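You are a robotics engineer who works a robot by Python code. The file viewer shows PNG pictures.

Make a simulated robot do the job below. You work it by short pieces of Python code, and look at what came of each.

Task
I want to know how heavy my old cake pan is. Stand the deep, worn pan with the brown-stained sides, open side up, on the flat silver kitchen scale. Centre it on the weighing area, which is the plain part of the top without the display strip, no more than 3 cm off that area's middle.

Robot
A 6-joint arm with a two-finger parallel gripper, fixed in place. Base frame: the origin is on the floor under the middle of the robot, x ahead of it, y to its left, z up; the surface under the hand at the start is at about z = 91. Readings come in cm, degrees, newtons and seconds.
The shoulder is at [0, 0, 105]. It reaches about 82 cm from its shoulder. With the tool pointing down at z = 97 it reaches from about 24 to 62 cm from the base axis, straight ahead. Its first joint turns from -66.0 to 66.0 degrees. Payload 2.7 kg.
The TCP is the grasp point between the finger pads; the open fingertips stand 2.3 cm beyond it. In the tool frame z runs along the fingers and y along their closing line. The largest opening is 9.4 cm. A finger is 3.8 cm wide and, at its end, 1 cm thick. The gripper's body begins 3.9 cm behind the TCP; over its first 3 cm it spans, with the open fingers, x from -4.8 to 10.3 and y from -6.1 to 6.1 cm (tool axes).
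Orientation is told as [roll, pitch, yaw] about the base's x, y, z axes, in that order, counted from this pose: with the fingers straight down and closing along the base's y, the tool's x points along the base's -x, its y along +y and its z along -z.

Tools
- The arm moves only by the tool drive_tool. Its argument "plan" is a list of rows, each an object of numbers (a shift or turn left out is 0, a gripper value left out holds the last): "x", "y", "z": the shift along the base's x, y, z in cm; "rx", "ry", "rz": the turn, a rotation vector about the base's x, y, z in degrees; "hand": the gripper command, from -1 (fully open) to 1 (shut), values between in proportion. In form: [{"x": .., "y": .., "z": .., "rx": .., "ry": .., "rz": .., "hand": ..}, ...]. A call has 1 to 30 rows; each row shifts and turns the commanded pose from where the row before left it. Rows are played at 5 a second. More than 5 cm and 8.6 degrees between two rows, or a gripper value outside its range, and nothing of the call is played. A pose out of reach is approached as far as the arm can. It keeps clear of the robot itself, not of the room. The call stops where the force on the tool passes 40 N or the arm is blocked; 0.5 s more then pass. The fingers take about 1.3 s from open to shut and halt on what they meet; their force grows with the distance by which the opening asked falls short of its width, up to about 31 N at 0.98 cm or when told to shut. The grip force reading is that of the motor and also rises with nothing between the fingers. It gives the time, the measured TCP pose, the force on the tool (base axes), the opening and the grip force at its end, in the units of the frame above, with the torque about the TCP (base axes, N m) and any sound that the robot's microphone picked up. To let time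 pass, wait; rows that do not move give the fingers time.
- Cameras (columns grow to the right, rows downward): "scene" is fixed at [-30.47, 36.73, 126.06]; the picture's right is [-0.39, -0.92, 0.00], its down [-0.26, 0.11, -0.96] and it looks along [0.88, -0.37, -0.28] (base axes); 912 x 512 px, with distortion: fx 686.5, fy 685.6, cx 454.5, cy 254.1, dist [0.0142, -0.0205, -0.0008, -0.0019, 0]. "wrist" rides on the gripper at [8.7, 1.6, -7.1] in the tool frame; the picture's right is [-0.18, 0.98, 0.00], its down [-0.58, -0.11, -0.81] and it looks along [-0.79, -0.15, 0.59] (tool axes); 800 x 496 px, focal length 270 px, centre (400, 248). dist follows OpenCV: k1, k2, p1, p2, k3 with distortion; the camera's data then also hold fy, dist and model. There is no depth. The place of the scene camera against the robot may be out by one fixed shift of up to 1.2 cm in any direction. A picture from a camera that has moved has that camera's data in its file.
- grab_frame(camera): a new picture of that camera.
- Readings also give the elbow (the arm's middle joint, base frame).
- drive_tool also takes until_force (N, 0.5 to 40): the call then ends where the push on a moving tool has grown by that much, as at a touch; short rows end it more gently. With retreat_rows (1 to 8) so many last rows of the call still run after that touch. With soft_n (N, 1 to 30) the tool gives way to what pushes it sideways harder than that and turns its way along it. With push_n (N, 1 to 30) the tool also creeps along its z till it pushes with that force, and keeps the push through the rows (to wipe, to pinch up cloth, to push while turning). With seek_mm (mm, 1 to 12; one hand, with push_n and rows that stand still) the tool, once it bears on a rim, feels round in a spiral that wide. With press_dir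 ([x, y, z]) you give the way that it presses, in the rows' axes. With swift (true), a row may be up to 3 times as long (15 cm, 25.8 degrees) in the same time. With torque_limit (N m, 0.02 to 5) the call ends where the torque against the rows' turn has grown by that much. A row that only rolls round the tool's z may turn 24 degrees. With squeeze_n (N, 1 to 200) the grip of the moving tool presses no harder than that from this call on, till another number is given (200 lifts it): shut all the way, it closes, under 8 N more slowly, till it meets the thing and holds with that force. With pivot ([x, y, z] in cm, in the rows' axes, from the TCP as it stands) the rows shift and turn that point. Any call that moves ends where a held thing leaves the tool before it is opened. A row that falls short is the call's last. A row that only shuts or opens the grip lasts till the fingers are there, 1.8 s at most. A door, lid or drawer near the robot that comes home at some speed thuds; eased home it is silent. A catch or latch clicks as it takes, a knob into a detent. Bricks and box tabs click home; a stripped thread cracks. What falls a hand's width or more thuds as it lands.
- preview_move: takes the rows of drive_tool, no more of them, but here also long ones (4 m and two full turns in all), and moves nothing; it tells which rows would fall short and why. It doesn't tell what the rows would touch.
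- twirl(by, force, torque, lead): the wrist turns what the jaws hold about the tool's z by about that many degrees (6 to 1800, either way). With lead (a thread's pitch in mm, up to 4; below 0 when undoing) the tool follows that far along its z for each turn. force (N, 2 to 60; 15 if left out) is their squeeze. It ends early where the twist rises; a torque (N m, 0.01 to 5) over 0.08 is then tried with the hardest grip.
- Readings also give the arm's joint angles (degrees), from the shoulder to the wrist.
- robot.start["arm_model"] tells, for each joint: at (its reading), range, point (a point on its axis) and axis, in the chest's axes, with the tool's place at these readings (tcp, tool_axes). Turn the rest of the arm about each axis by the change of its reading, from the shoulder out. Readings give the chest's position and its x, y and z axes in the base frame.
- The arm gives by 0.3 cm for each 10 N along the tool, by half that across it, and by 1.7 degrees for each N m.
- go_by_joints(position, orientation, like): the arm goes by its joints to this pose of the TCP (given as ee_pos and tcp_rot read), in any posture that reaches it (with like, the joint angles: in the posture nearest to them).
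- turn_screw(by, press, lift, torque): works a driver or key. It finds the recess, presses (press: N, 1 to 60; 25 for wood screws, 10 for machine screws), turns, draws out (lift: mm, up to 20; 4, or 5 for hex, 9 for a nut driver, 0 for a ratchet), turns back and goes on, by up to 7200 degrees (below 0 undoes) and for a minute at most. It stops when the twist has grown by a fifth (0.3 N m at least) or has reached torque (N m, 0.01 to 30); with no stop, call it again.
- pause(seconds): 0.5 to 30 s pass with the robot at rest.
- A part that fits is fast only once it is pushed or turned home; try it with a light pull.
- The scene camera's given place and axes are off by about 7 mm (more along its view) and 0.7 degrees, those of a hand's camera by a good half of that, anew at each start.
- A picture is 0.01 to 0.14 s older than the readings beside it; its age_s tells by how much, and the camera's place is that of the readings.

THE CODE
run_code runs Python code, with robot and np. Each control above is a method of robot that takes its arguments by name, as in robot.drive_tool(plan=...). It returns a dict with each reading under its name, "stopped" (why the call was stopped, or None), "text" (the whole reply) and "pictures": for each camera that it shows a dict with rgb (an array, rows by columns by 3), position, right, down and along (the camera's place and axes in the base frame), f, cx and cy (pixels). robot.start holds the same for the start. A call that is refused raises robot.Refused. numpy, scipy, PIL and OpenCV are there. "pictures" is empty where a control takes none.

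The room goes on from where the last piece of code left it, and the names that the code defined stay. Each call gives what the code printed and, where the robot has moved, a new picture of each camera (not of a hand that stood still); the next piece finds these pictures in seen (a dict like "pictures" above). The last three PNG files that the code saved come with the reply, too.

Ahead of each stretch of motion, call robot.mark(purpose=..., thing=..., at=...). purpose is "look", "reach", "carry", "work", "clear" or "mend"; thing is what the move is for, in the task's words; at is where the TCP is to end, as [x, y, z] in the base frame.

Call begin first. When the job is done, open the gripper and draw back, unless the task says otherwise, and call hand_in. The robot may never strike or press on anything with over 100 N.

Request:
begin()

```text
The code runs in /workdir/runs/start0.
t: 0.0
ee_pos: [34.99, -5.44, 113.72]
tcp_rot: [0.0, 0.0, 0.0]
force: [0.4, -0.7, 1.1]
torque: [-0.02, -0.03, -0.01]
grip_width: 9.39
grip_force: 0.0
joint angles: [1.0, 1.2, 0.0, 104.4, 0.0, 74.4, -1.0]
elbow: [3.53, -0.45, 136.91]
chest position: [0.01, -0.0, 105.04]
chest axes: [[1.0, 0.0, 0.0], [0.0, 1.0, 0.0], [0.0, 0.0, 1.0]]
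at 0 s; pictures: scene, wrist
```

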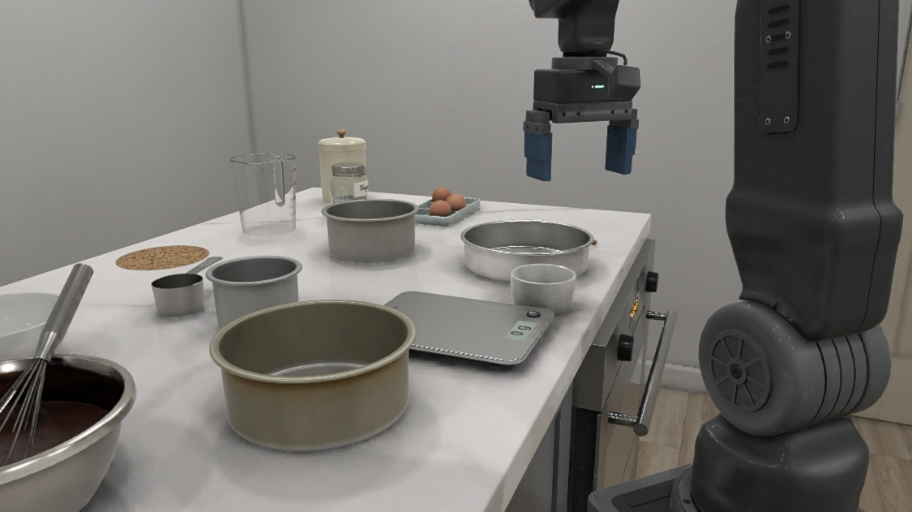

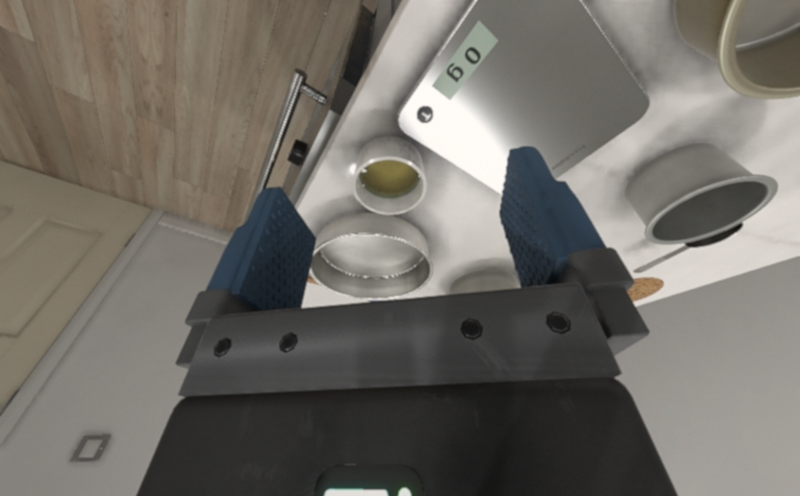

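```python
import cv2
from PIL import Image
S=robot.start
print({k:v for k,v in S.items() if k not in('pictures',)})
for n,p in S['pictures'].items():
    print(n,{k:v for k,v in p.items() if k!='rgb'})
    im=Image.fromarray(p['rgb']); im.resize((im.width*2,im.height*2),Image.LANCZOS).save(n+'0.png')
```

```text
{'stopped': None, 'text': 't: 0.0\nee_pos: [34.99, -5.44, 113.72]\ntcp_rot: [0.0, 0.0, 0.0]\nforce: [0.4, -0.7, 1.1]\ntorque: [-0.02, -0.03, -0.01]\ngrip_width: 9.39\ngrip_force: 0.0\njoint angles: [1.0, 1.2, 0.0, 104.4, 0.0, 74.4, -1.0]\nelbow: [3.53, -0.45, 136.91]\nchest position: [0.01, -0.0, 105.04]\nchest axes: [[1.0, 0.0, 0.0], [0.0, 1.0, 0.0], [0.0, 0.0, 1.0]]', 't': 0.0, 'ee_pos': [34.99, -5.44, 113.72], 'tcp_rot': [0.0, 0.0, 0.0], 'force': [0.4, -0.7, 1.1], 'torque': [-0.02, -0.03, -0.01], 'grip_width': 9.39, 'grip_force': 0.0, 'joint angles': [1.0, 1.2, 0.0, 104.4, 0.0, 74.4, -1.0], 'elbow': [3.53, -0.45, 136.91], 'chest position': [0.01, -0.0, 105.04], 'chest axes': [[1.0, 0.0, 0.0], [0.0, 1.0, 0.0], [0.0, 0.0, 1.0]], 'arm_model': {'at': [1.05, 1.19, 0.0, 104.38, 0.0, 74.44, -1.05], 'range': [[-64.0, 64.0], [-84.0, 118.0], [0.0, 0.0], [2.0, 147.0], [-164.0, 164.0], [-115.0, 115.0], [-172.0, 172.0]], 'point': [[0.0, 0.0, -11.7], [0.0, 0.0, 0.0], [0.2, 0.0, 9.6], [3.48, -0.06, 31.93], [14.1, -0.26, 31.91], [34.97, -5.5, 26.07], [34.97, -5.5, 19.57]], 'axis': [[0.0, 0.0, -1.0], [0.0183, 0.9998, 0.0], [0.0, 0.0, 0.0], [0.0183, 0.9998, 0.0], [0.9632, -0.0176, -0.2684], [0.0183, 0.9998, -0.0001], [0.0, -0.0001, -1.0]], 'slides': [False, False, False, False, False, False, False], 'tcp': [34.97, -5.5, 8.87], 'tool_axes': [[-1.0, 0.0, 0.0], [0.0, 1.0, -0.0001], [0.0, -0.0001, -1.0]]}}
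scene {'position': array([-30.47,  36.73, 126.06]), 'right': array([-0.3902, -0.9207,  0.    ]), 'down': array([-0.2582,  0.1095, -0.9599]), 'along': array([ 0.8838, -0.3746, -0.2805]), 'f': 686.5, 'cx': 454.5, 'cy': 254.1, 'fy': 685.6, 'dist': array([ 0.0142, -0.0205, -0.0008, -0.0019,  0.    ]), 'model': 'radial', 'age_s': 0.099}
wrist {'position': array([ 26.34,  -3.87, 121.05]), 'right': array([ 0.1845,  0.9828, -0.0012]), 'down': array([ 0.5816, -0.1081,  0.8063]), 'along': array([ 0.7923, -0.1495, -0.5915]), 'f': 270.4, 'cx': 400.0, 'cy': 248.0, 'age_s': 0.03}
at 0 s; pictures: scene0.png, wrist0.png
```

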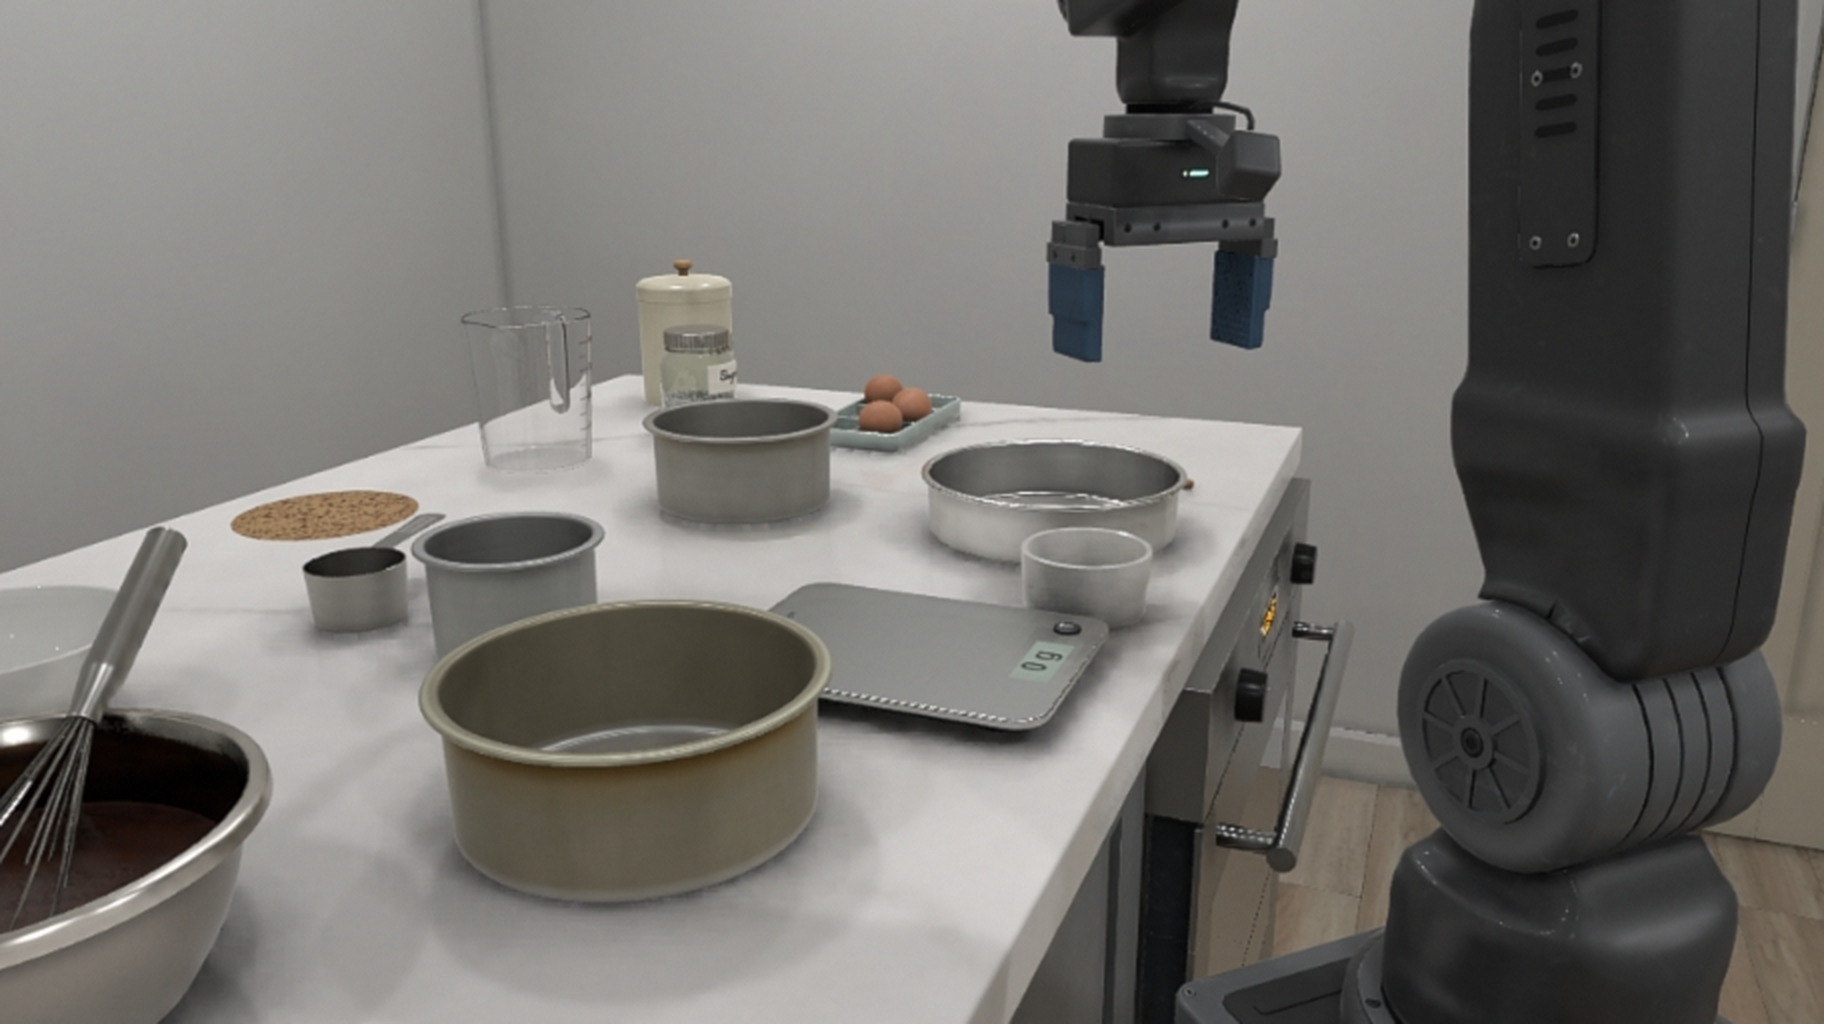

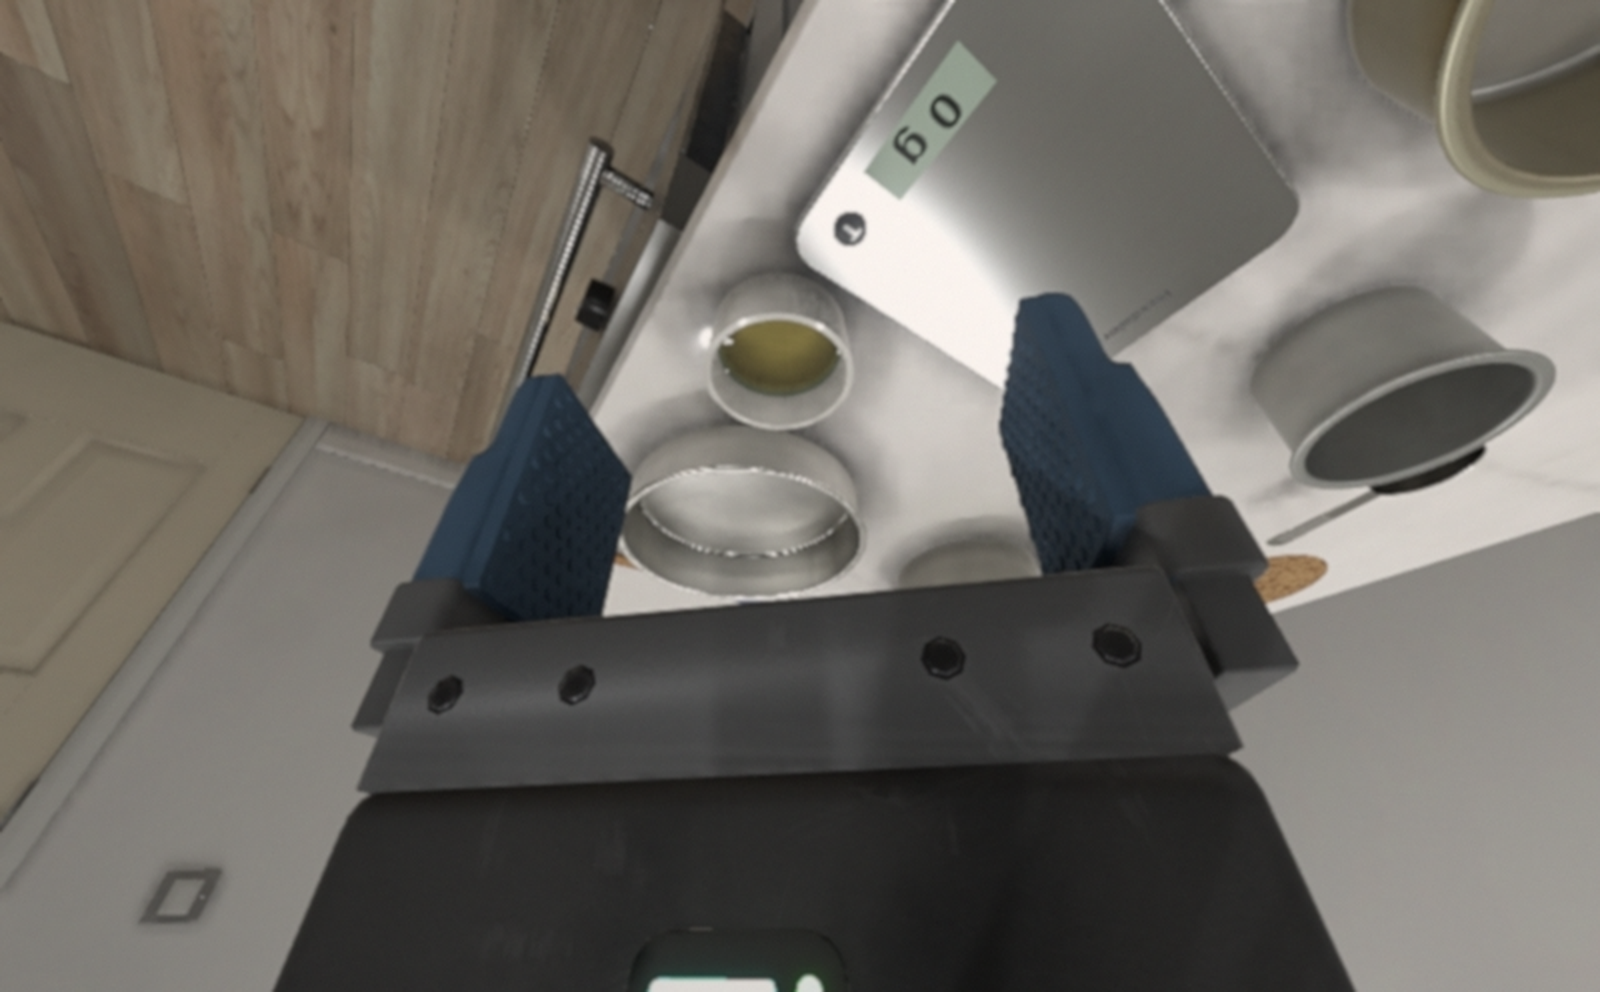

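```python
sc=S['pictures']['scene']; wr=S['pictures']['wrist']
def crop(p,box,s,name):
    im=Image.fromarray(p['rgb']).crop(box); im.resize((im.width*s,im.height*s),Image.BICUBIC).save(name)
crop(sc,(300,180,440,280),8,'a.png')
crop(sc,(195,280,435,465),6,'b.png')
crop(sc,(370,270,590,380),7,'c.png')
def ray(p,u,v):
    if 'dist' in p:
        K=np.array([[p['f'],0,p['cx']],[0,p['fy'],p['cy']],[0,0,1]])
        x,y=cv2.undistortPoints(np.array([[[u,v]]],float),K,np.array(p['dist']))[0,0]
    else:
        x=(u-p['cx'])/p['f'];y=(v-p['cy'])/p['f']
    d=np.array(p['along'])+x*np.array(p['right'])+y*np.array(p['down'])
    return np.array(p['position']),d/np.linalg.norm(d)
def onz(p,u,v,z):
    o,d=ray(p,u,v); return o+d*(z-o[2])/d[2]
def proj(p,P):
    P=np.atleast_2d(P)-np.array(p['position'])
    c=np.stack([P@p['right'],P@p['down'],P@p['along']],1)
    if 'dist' in p:
        K=np.array([[p['f'],0,p['cx']],[0,p['fy'],p['cy']],[0,0,1]])
        return cv2.projectPoints(c,np.zeros(3),np.zeros(3),K,np.array(p['dist']))[0][:,0]
    return np.stack([p['cx']+p['f']*c[:,0]/c[:,2],p['cy']+p['f']*c[:,1]/c[:,2]],1)
def tri(obs):
    A=np.zeros((3,3));b=np.zeros(3);R=[]
    for p,u,v in obs:
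        o,d=ray(p,u,v);M=np.eye(3)-np.outer(d,d);A+=M;b+=M@o;R.append((o,M))
    X=np.linalg.solve(A,b);return X,[np.linalg.norm(M@(X-o)) for o,M in R]
print('button',tri([(sc,533.3,313.7),(wr,424.5,114)]))
```

```text
button (array([40.27300737, -4.05733201, 94.526972  ]), [np.float64(0.004177295517745104), np.float64(0.004177295517743722)])
at 0 s; pictures: a.png, b.png, c.png
```

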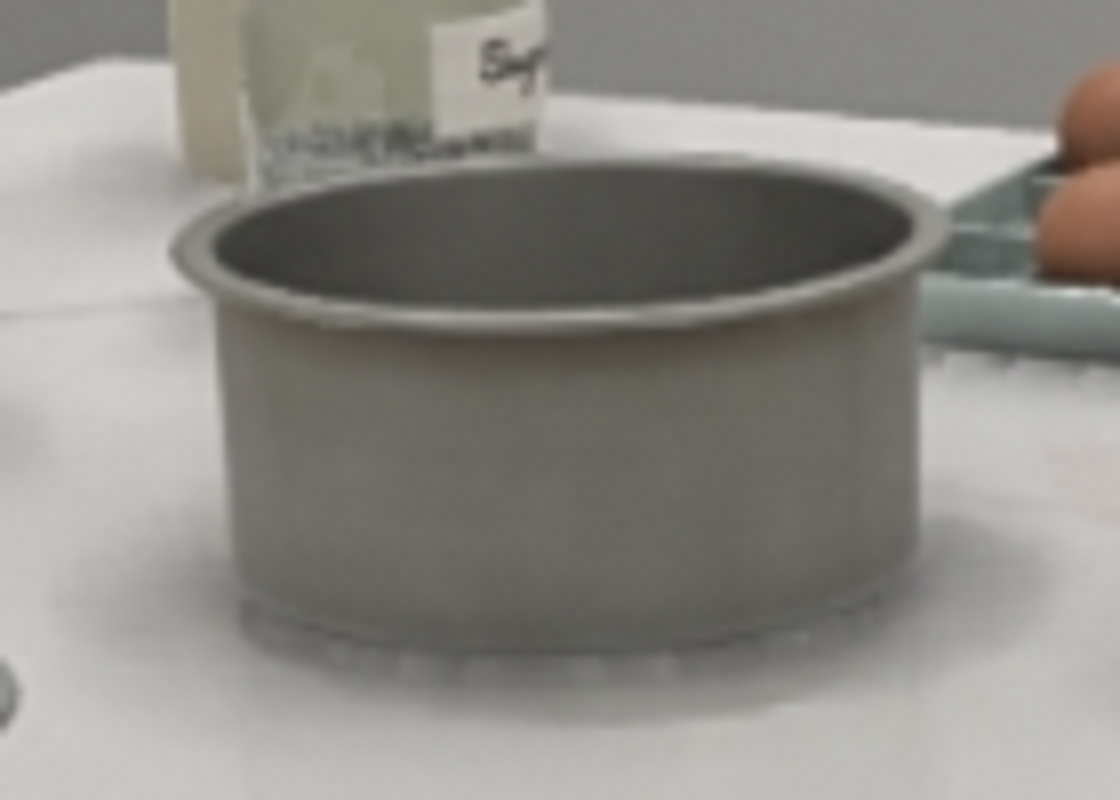

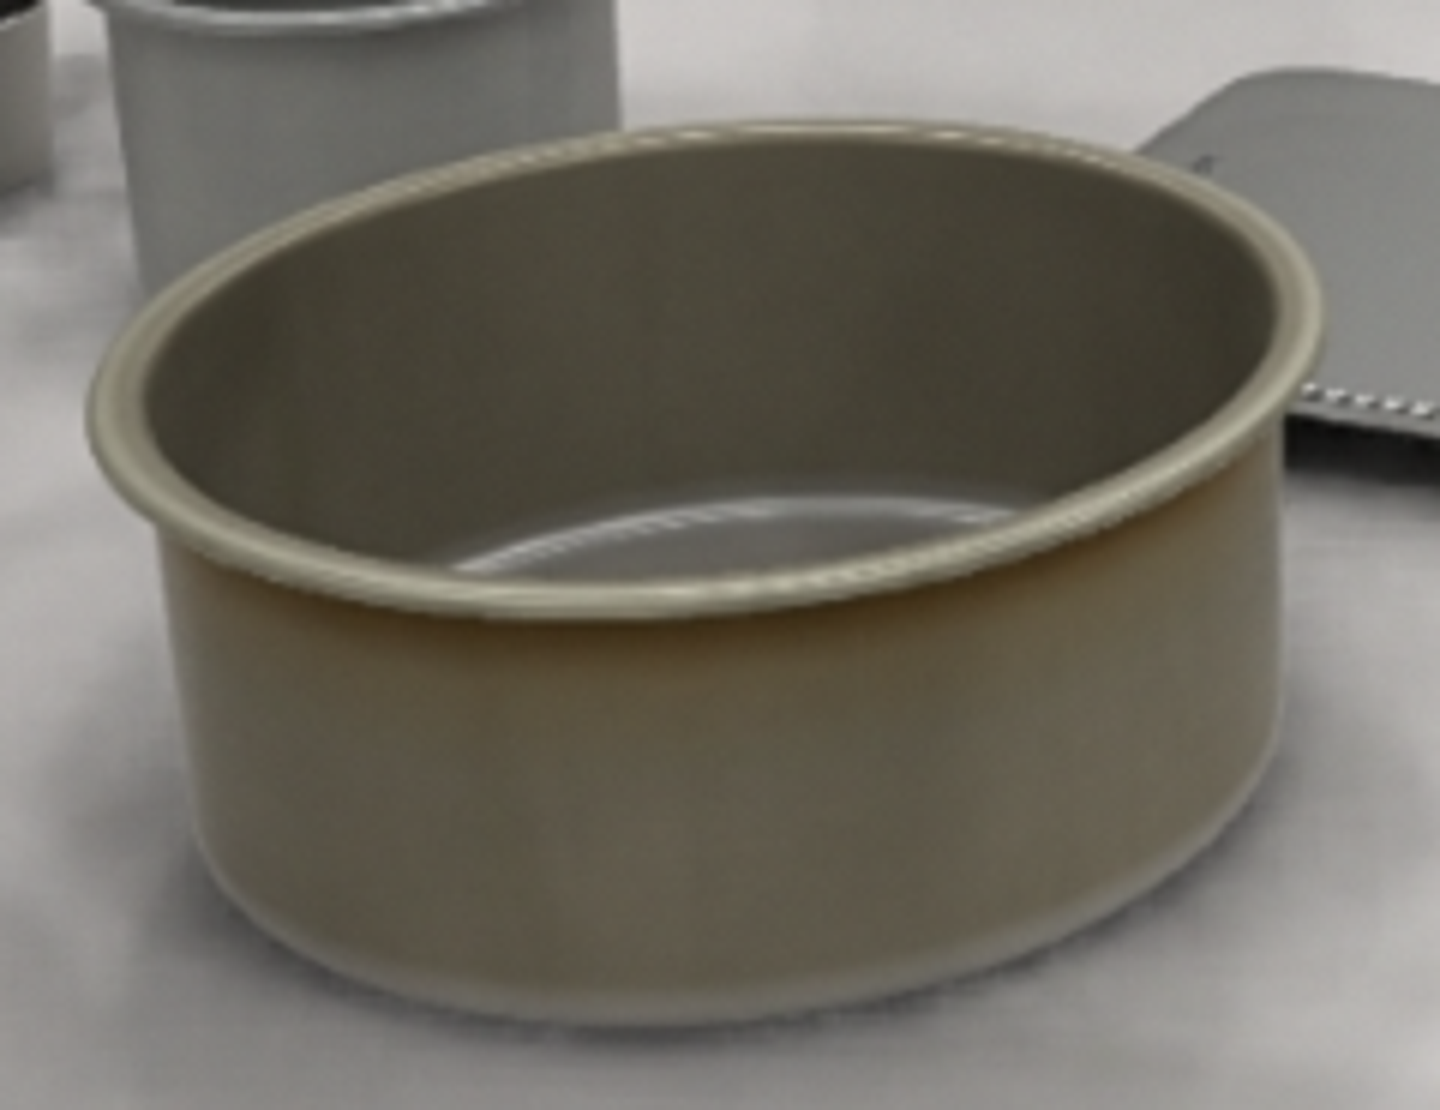

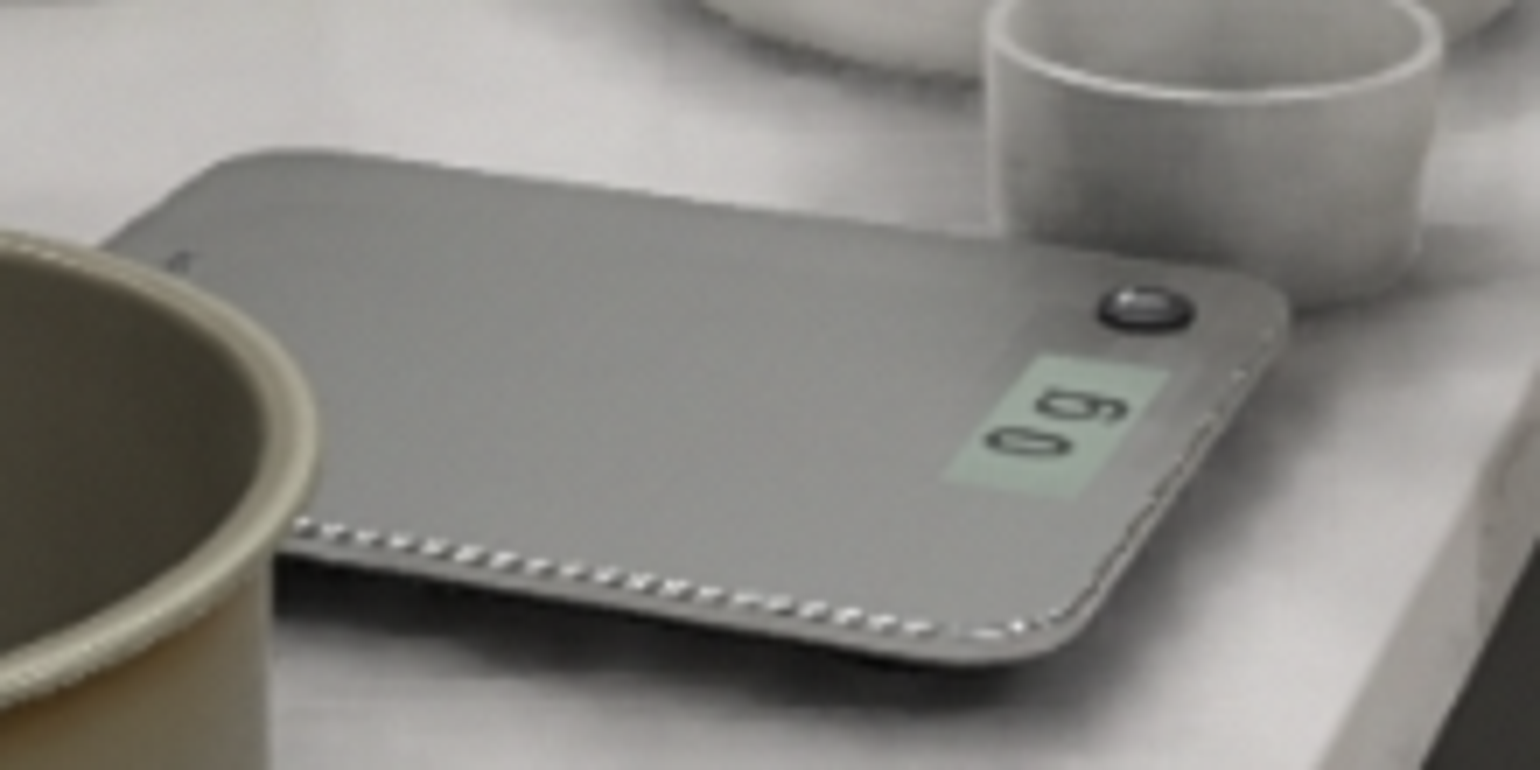

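```python
from scipy.optimize import least_squares
np.set_printoptions(precision=2,suppress=True)
c=lambda x,y:(370+x/7-.5+0,270+y/7-.5)
w=lambda x,y:(x/2-.5,y/2-.5)
pairs=[((1043,355),(902,199)),((1172,372),(864,171)),((1078,501),(959,40)),((942,481),(997,80)),((1146,308),(849,228))]
for a,b in pairs:
    print(tri([(sc,*c(*a)),(wr,*w(*b))]))
b_=lambda x,y:(195+x/6-.5,280+y/6-.5)
rim_s=[b_(*q) for q in [(86,420),(130,345),(260,248),(400,182),(620,131),(820,118),(1000,131),(1140,160),(1260,218),(1326,315),(1290,405),(1200,478),(1000,562),(800,605),(600,620),(400,606),(250,570),(140,510)]]
rim_w=[w(*q) for q in [(1463,0),(1445,50),(1437,110),(1450,160),(1490,190),(1540,197),(1595,192)]]
def res(x,sets):
    r=[]
    for p,pts in sets:
        for u,v in pts:
            P=onz(p,u,v,x[2]); r.append(np.hypot(P[0]-x[0],P[1]-x[1])-x[3])
    return r
f=least_squares(res,[25,25,100,9],args=([(sc,rim_s),(wr,rim_w)],));print(f.x,np.array(f.fun))
for z in (98,99,100,101):
    for s in ([(sc,rim_s)],[(wr,rim_w)]):
        g=least_squares(lambda x:res([x[0],x[1],z,x[2]],s),[25,25,9]);print(z,g.x,np.abs(g.fun).max())
bot=[b_(*q) for q in [(215,880),(300,945),(450,1005),(620,1025),(800,1012),(1000,955),(1150,880),(1250,795)]]
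for z in (91,92,93):
    g=least_squares(lambda x:res([x[0],x[1],z,x[2]],[(sc,bot)]),[25,25,9]);print('bot',z,g.x,np.abs(g.fun).max())
# top-down views
def ortho(p,z,x0=10,x1=70,y0=-20,y1=45,s=14):
    xs=np.arange(x1,x0,-1/s); ys=np.arange(y1,y0,-1/s)
    X,Y=np.meshgrid(xs,ys,indexing='ij')
    P=np.stack([X.ravel(),Y.ravel(),np.full(X.size,z)],1)
    uv=proj(p,P).reshape(*X.shape,2).astype(np.float32)
    im=cv2.remap(p['rgb'],uv[...,0],uv[...,1],cv2.INTER_CUBIC)
    im[(((P-p['position'])@p['along'])<0.5).reshape(X.shape)]=0
    for x in range(x0,x1+1,5):
        r=int((x1-x)*s);cv2.line(im,(0,r),(12,r),(255,0,0),1);cv2.putText(im,str(x),(14,r+4),0,.4,(255,0,0))
        for y in range(y0,y1+1,5):
            cv2.circle(im,(int((y1-y)*s),r),1,(255,0,0),-1)
    for y in range(y0,y1+1,5):
        cv2.putText(im,str(y),(int((y1-y)*s)-6,12),0,.4,(255,0,0))
    return im
Image.fromarray(ortho(sc,94)).save('a.png');Image.fromarray(ortho(wr,94)).save('b.png')
```

```text
(array([39.37, -1.47, 94.38]), [np.float64(0.0063357705176749985), np.float64(0.006335770517664041)])
(array([37.78, -3.15, 94.39]), [np.float64(0.02778226770652834), np.float64(0.02778226770652876)])
(array([33.77,  0.91, 94.25]), [np.float64(0.04972223419035811), np.float64(0.04972223419034388)])
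(array([35.42,  2.54, 94.21]), [np.float64(0.007925667341935061), np.float64(0.007925667341925369)])
(array([40.23, -4.07, 94.55]), [np.float64(0.03846404971053147), np.float64(0.03846404971053375)])
[32.08 24.79 99.6   9.93] [ 0.04 -0.23 -0.3   0.15  0.43  0.34  0.1  -0.03 -0.28 -0.34 -0.31 -0.21
 -0.02  0.12  0.18  0.16  0.12  0.04  0.39  0.36  0.25  0.1  -0.13 -0.36
 -0.57]
98 [35.94 24.16 10.53] 0.4387779594566119
98 [32.54 25.79  9.97] 0.017503470333126714
99 [33.57 24.61 10.15] 0.4231409416587528
99 [32.27 24.5   9.54] 0.016744100644851656
100 [31.2  25.06  9.78] 0.4075037730077131
100 [32.   23.22  9.11] 0.015984731027868904
101 [28.84 25.51  9.4 ] 0.39186655877962906
101 [31.73 21.93  8.68] 0.015225361425500239
bot 91 [34.72 24.51  9.1 ] 0.12339224882090605
bot 92 [32.86 24.86  8.84] 0.11987278990992145
bot 93 [31.   25.2   8.58] 0.11635333080890753
at 0 s; pictures: a.png, b.png
```

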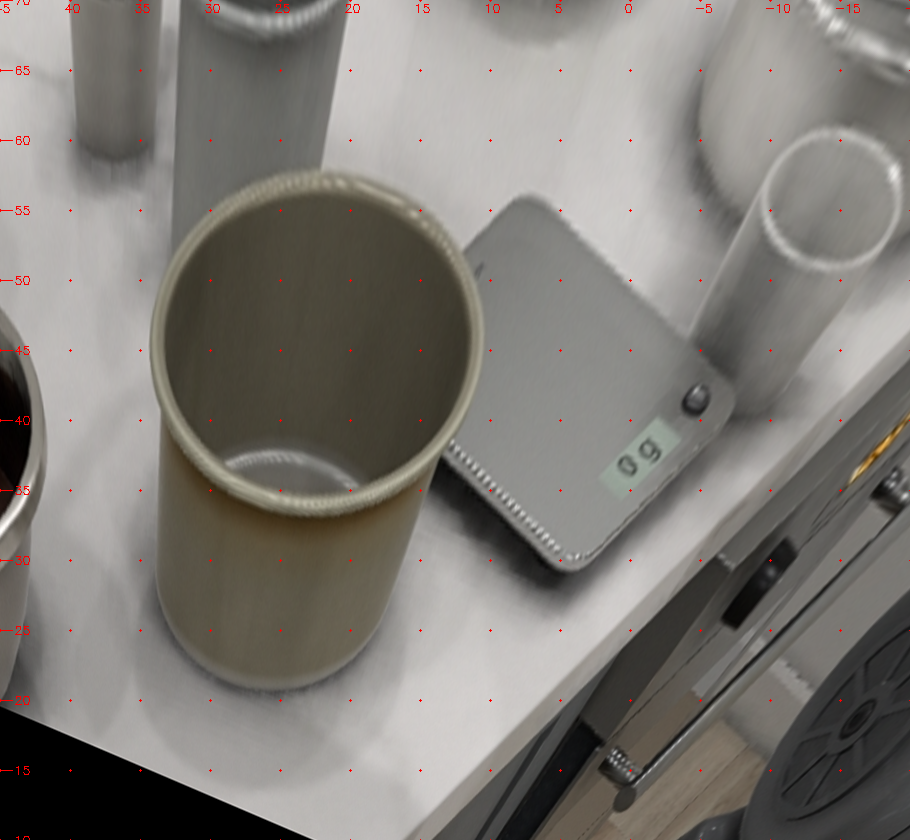

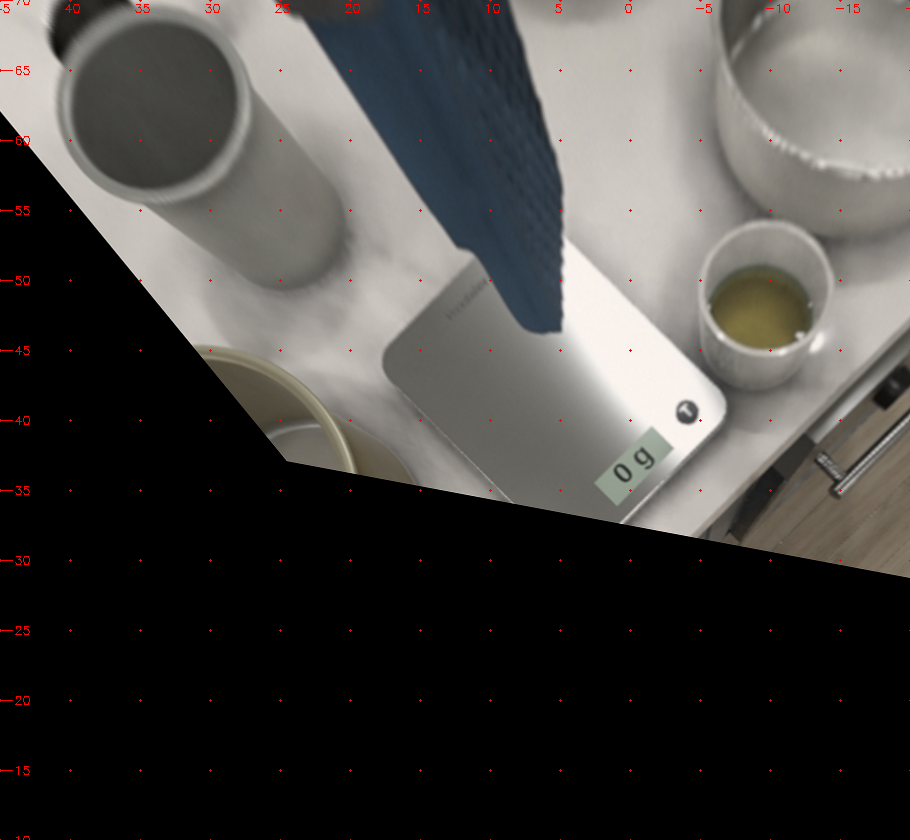

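```python
def overlay(p,pts,box,s,name,lines=[]):
    im=np.array(Image.fromarray(p['rgb']).crop(box).resize(((box[2]-box[0])*s,(box[3]-box[1])*s),Image.BICUBIC))
    for u,v in proj(p,np.array(pts,float)):
        if abs(u)<5000 and abs(v)<5000: cv2.circle(im,(int((u+.5-box[0])*s),int((v+.5-box[1])*s)),2,(255,0,0),-1)
    Image.fromarray(im).save(name)
T=np.array(S['ee_pos'])
pts=[T+[a,b,c_] for a in(-1.9,1.9) for b in(-5.7,-4.7,4.7,5.7) for c_ in(-2.3,3.9)]
overlay(sc,pts,(505,90,655,195),8,'a.png')
overlay(wr,pts,(160,120,680,420),3,'b.png')
# ramekin rim
rs=[w(*q) for q in [(1021,548),(1050,532),(1090,527),(1130,533),(1153,550),(1125,565),(1090,569),(1050,564)]]
rw=[w(*q) for q in [(708,370),(730,328),(780,313),(830,328),(853,370),(830,412),(780,430),(730,413)]]
print('ramekin',least_squares(res,[46,-9,96,4],args=([(sc,rs),(wr,rw)],)).x)
rs=[w(*q) for q in [(411,549),(450,524),(520,511),(580,516),(605,533),(570,557),(500,571),(440,568)]]
rw=[w(*q) for q in [(1290,465),(1340,405),(1420,364),(1510,350),(1555,375),(1510,432),(1420,478),(1330,490)]]
print('small pan',least_squares(res,[55,27,99,5],args=([(sc,rs),(wr,rw)],)).x)
print(robot.preview_move(plan=[dict(x=-6.7,y=21.8,z=-5.7,rz=-25),dict(z=-11.5),dict(z=8),dict(x=11.6,y=-17.9),dict(z=-6)])['text'])
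```

```text
ramekin [46.44 -8.92 97.48  4.33]
small pan [55.65 26.84 99.68  6.01]
every row is in reach
at 0 s; pictures: scene, wrist, a.png, b.png
```

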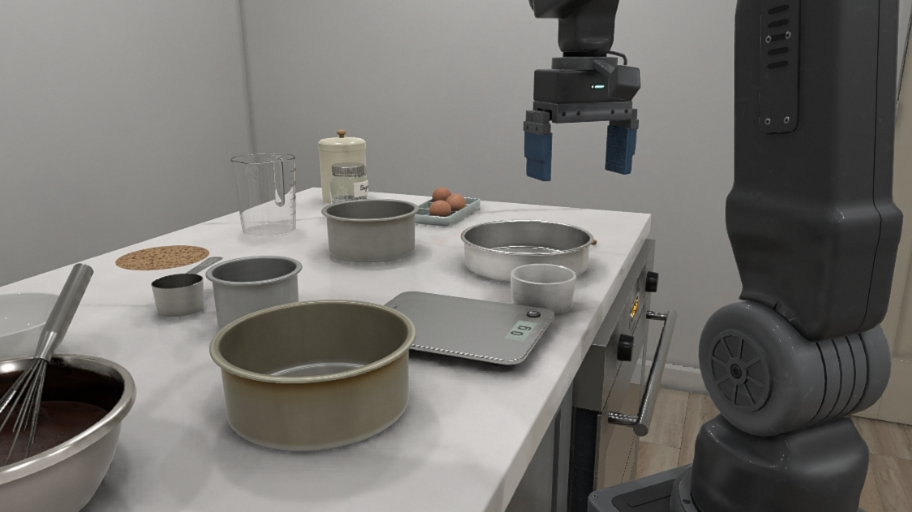

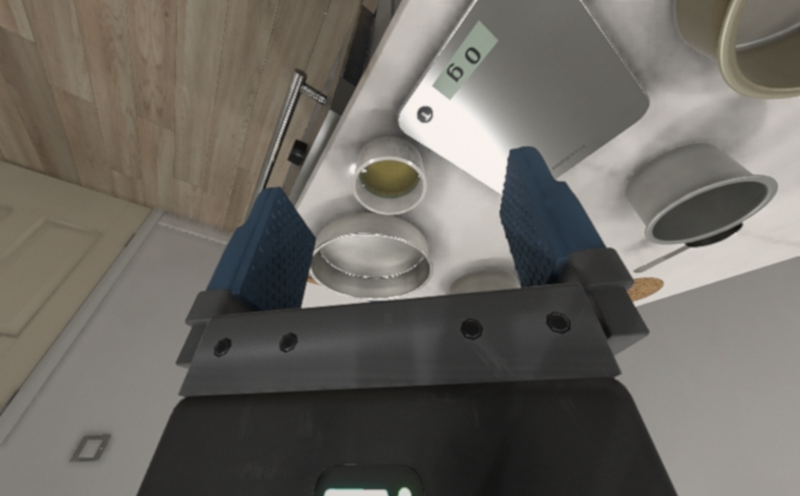

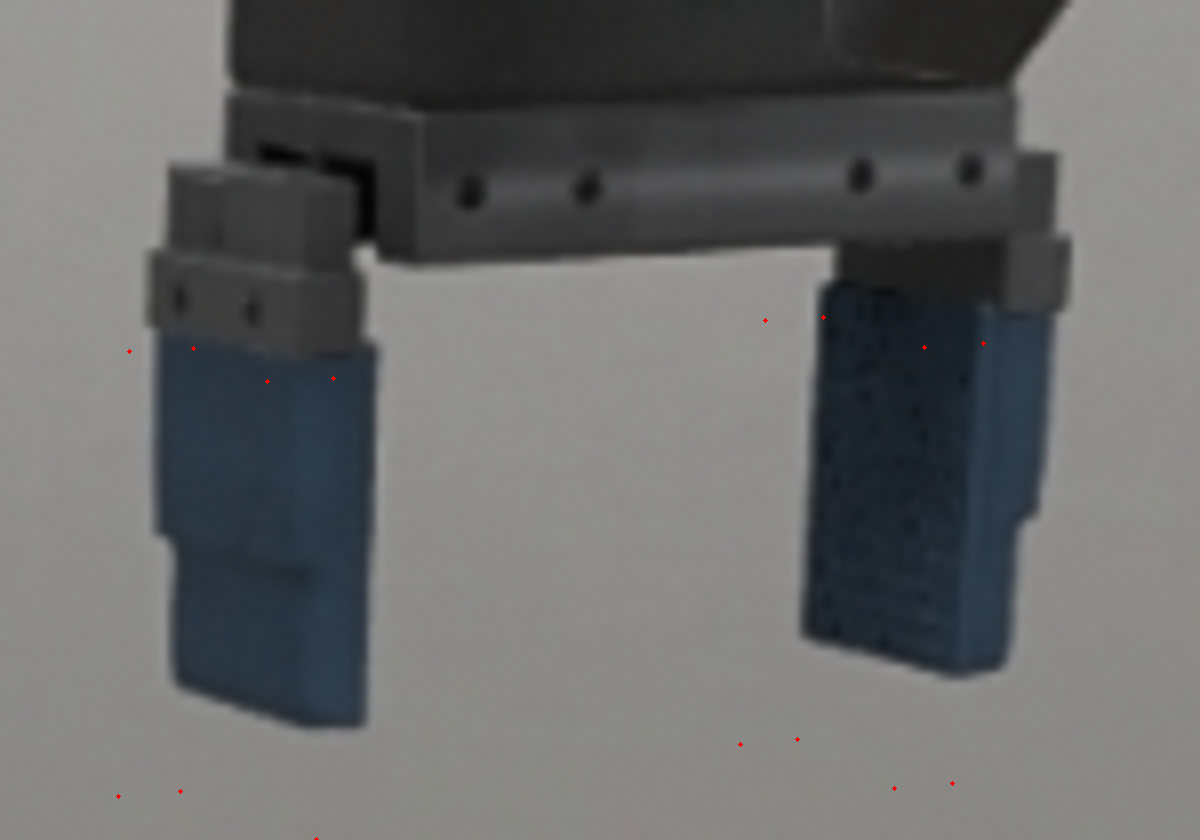

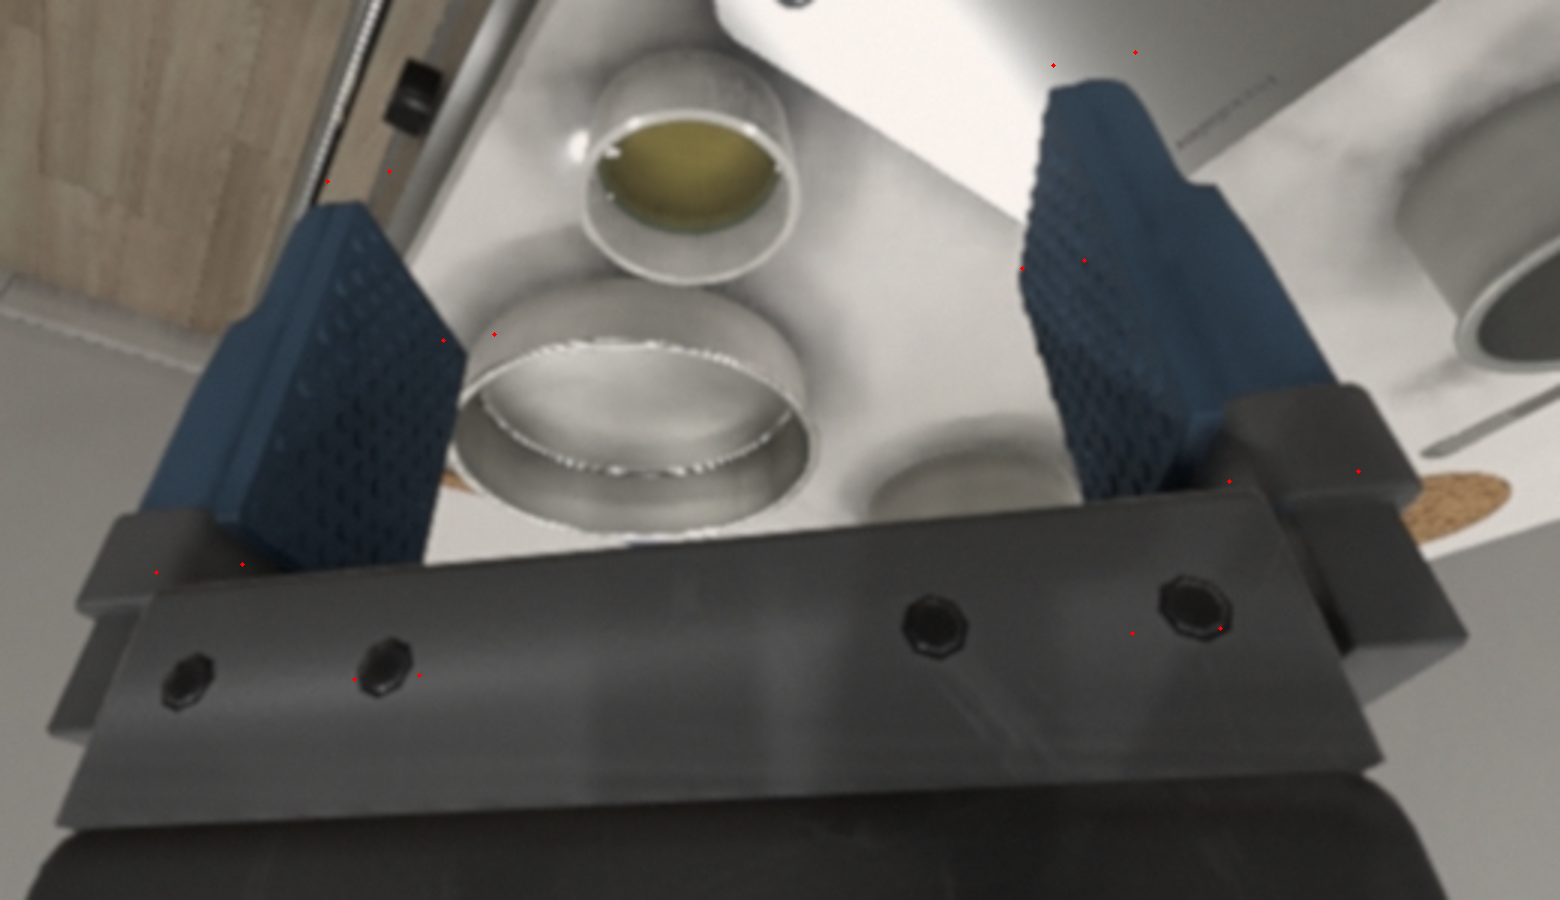

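```python
from scipy.spatial.transform import Rotation as Rot
cur=dict(p=np.array(S['ee_pos'],float),R=Rot.identity(),h=-1.0)
def rows_to(p,R=None,h=None,n=None,vmax=3.2):
    p=np.array(p,float); R=cur['R'] if R is None else R; h=cur['h'] if h is None else h
    d=p-cur['p']; rv=(R*cur['R'].inv()).as_rotvec(degrees=True)
    if n is None: n=max(3,int(np.ceil(1.5*max(np.linalg.norm(d)/vmax,np.linalg.norm(rv)/6))))
    t=np.linspace(0,1,n+1); s=t*t*(3-2*t); rows=[]
    for i in range(n):
        k=s[i+1]-s[i]
        rows.append(dict(zip(('x','y','z','rx','ry','rz','hand'),map(float,[*(d*k),*(rv*k),cur['h']+(h-cur['h'])*s[i+1]]))))
    cur.update(p=p,R=R,h=h); return rows
Rg=Rot.from_euler('z',-25,degrees=True)
robot.mark(purpose='reach',thing='deep, worn pan with the brown-stained sides',at=[28.6,17.0,107])
r=robot.drive_tool(plan=rows_to([28.6,17.0,107],Rg,0.0));print(r['text'])
```

```text
t: 2.9
ee_pos: [28.53, 17.19, 107.14]
tcp_rot: [-0.1, 0.1, -24.9]
force: [-1.3, -0.4, 0.3]
torque: [0.02, 0.02, -0.01]
grip_width: 4.79
grip_force: 0.1
joint angles: [-39.3, 1.2, 0.0, 116.8, 0.0, 62.1, 64.1]
elbow: [2.79, 2.2, 136.98]
joints allow a turn about the tool's z of: [100.0, -230.0]
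chest position: [0.01, -0.0, 105.04]
chest axes: [[1.0, 0.0, 0.0], [0.0, 1.0, 0.0], [0.0, 0.0, 1.0]]
at 3 s; pictures: scene, wrist
```

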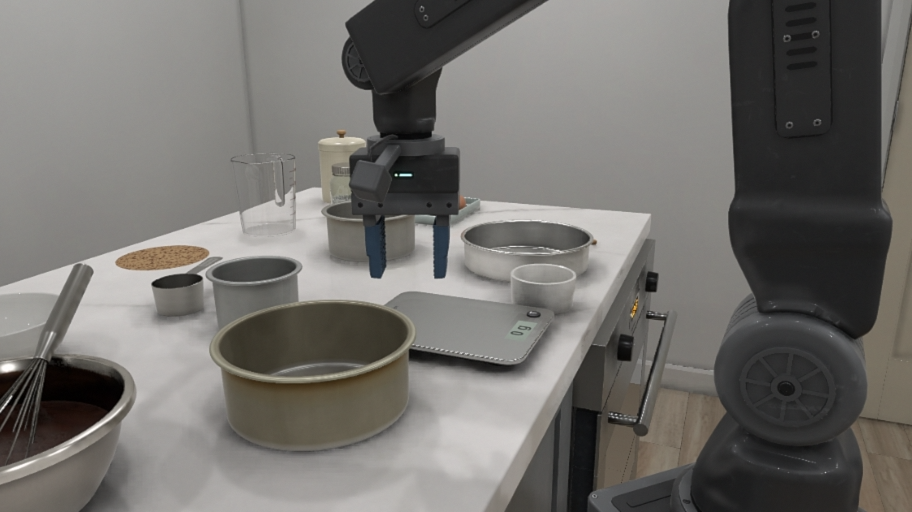

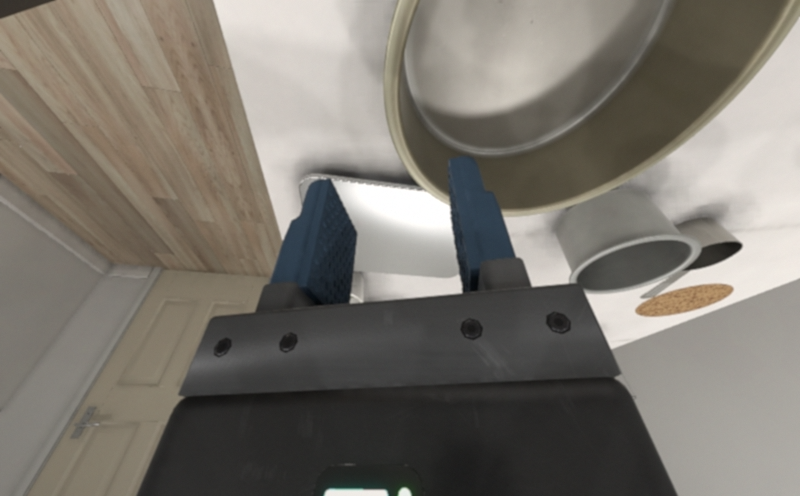

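```python
sc1=seen['scene'];wr1=seen['wrist'];r1=r
crop(wr1,(280,0,800,330),3,'a.png')
T=np.array(r['ee_pos'])
pts=[T+Rg.apply([a,b,c_]) for a in(-1.9,1.9) for b in(-3.4,-2.4,2.4,3.4) for c_ in(-2.3,3.9)]
overlay(sc1,pts,(335,190,485,310),8,'b.png')
```

```text
at 3 s; pictures: a.png, b.png
```

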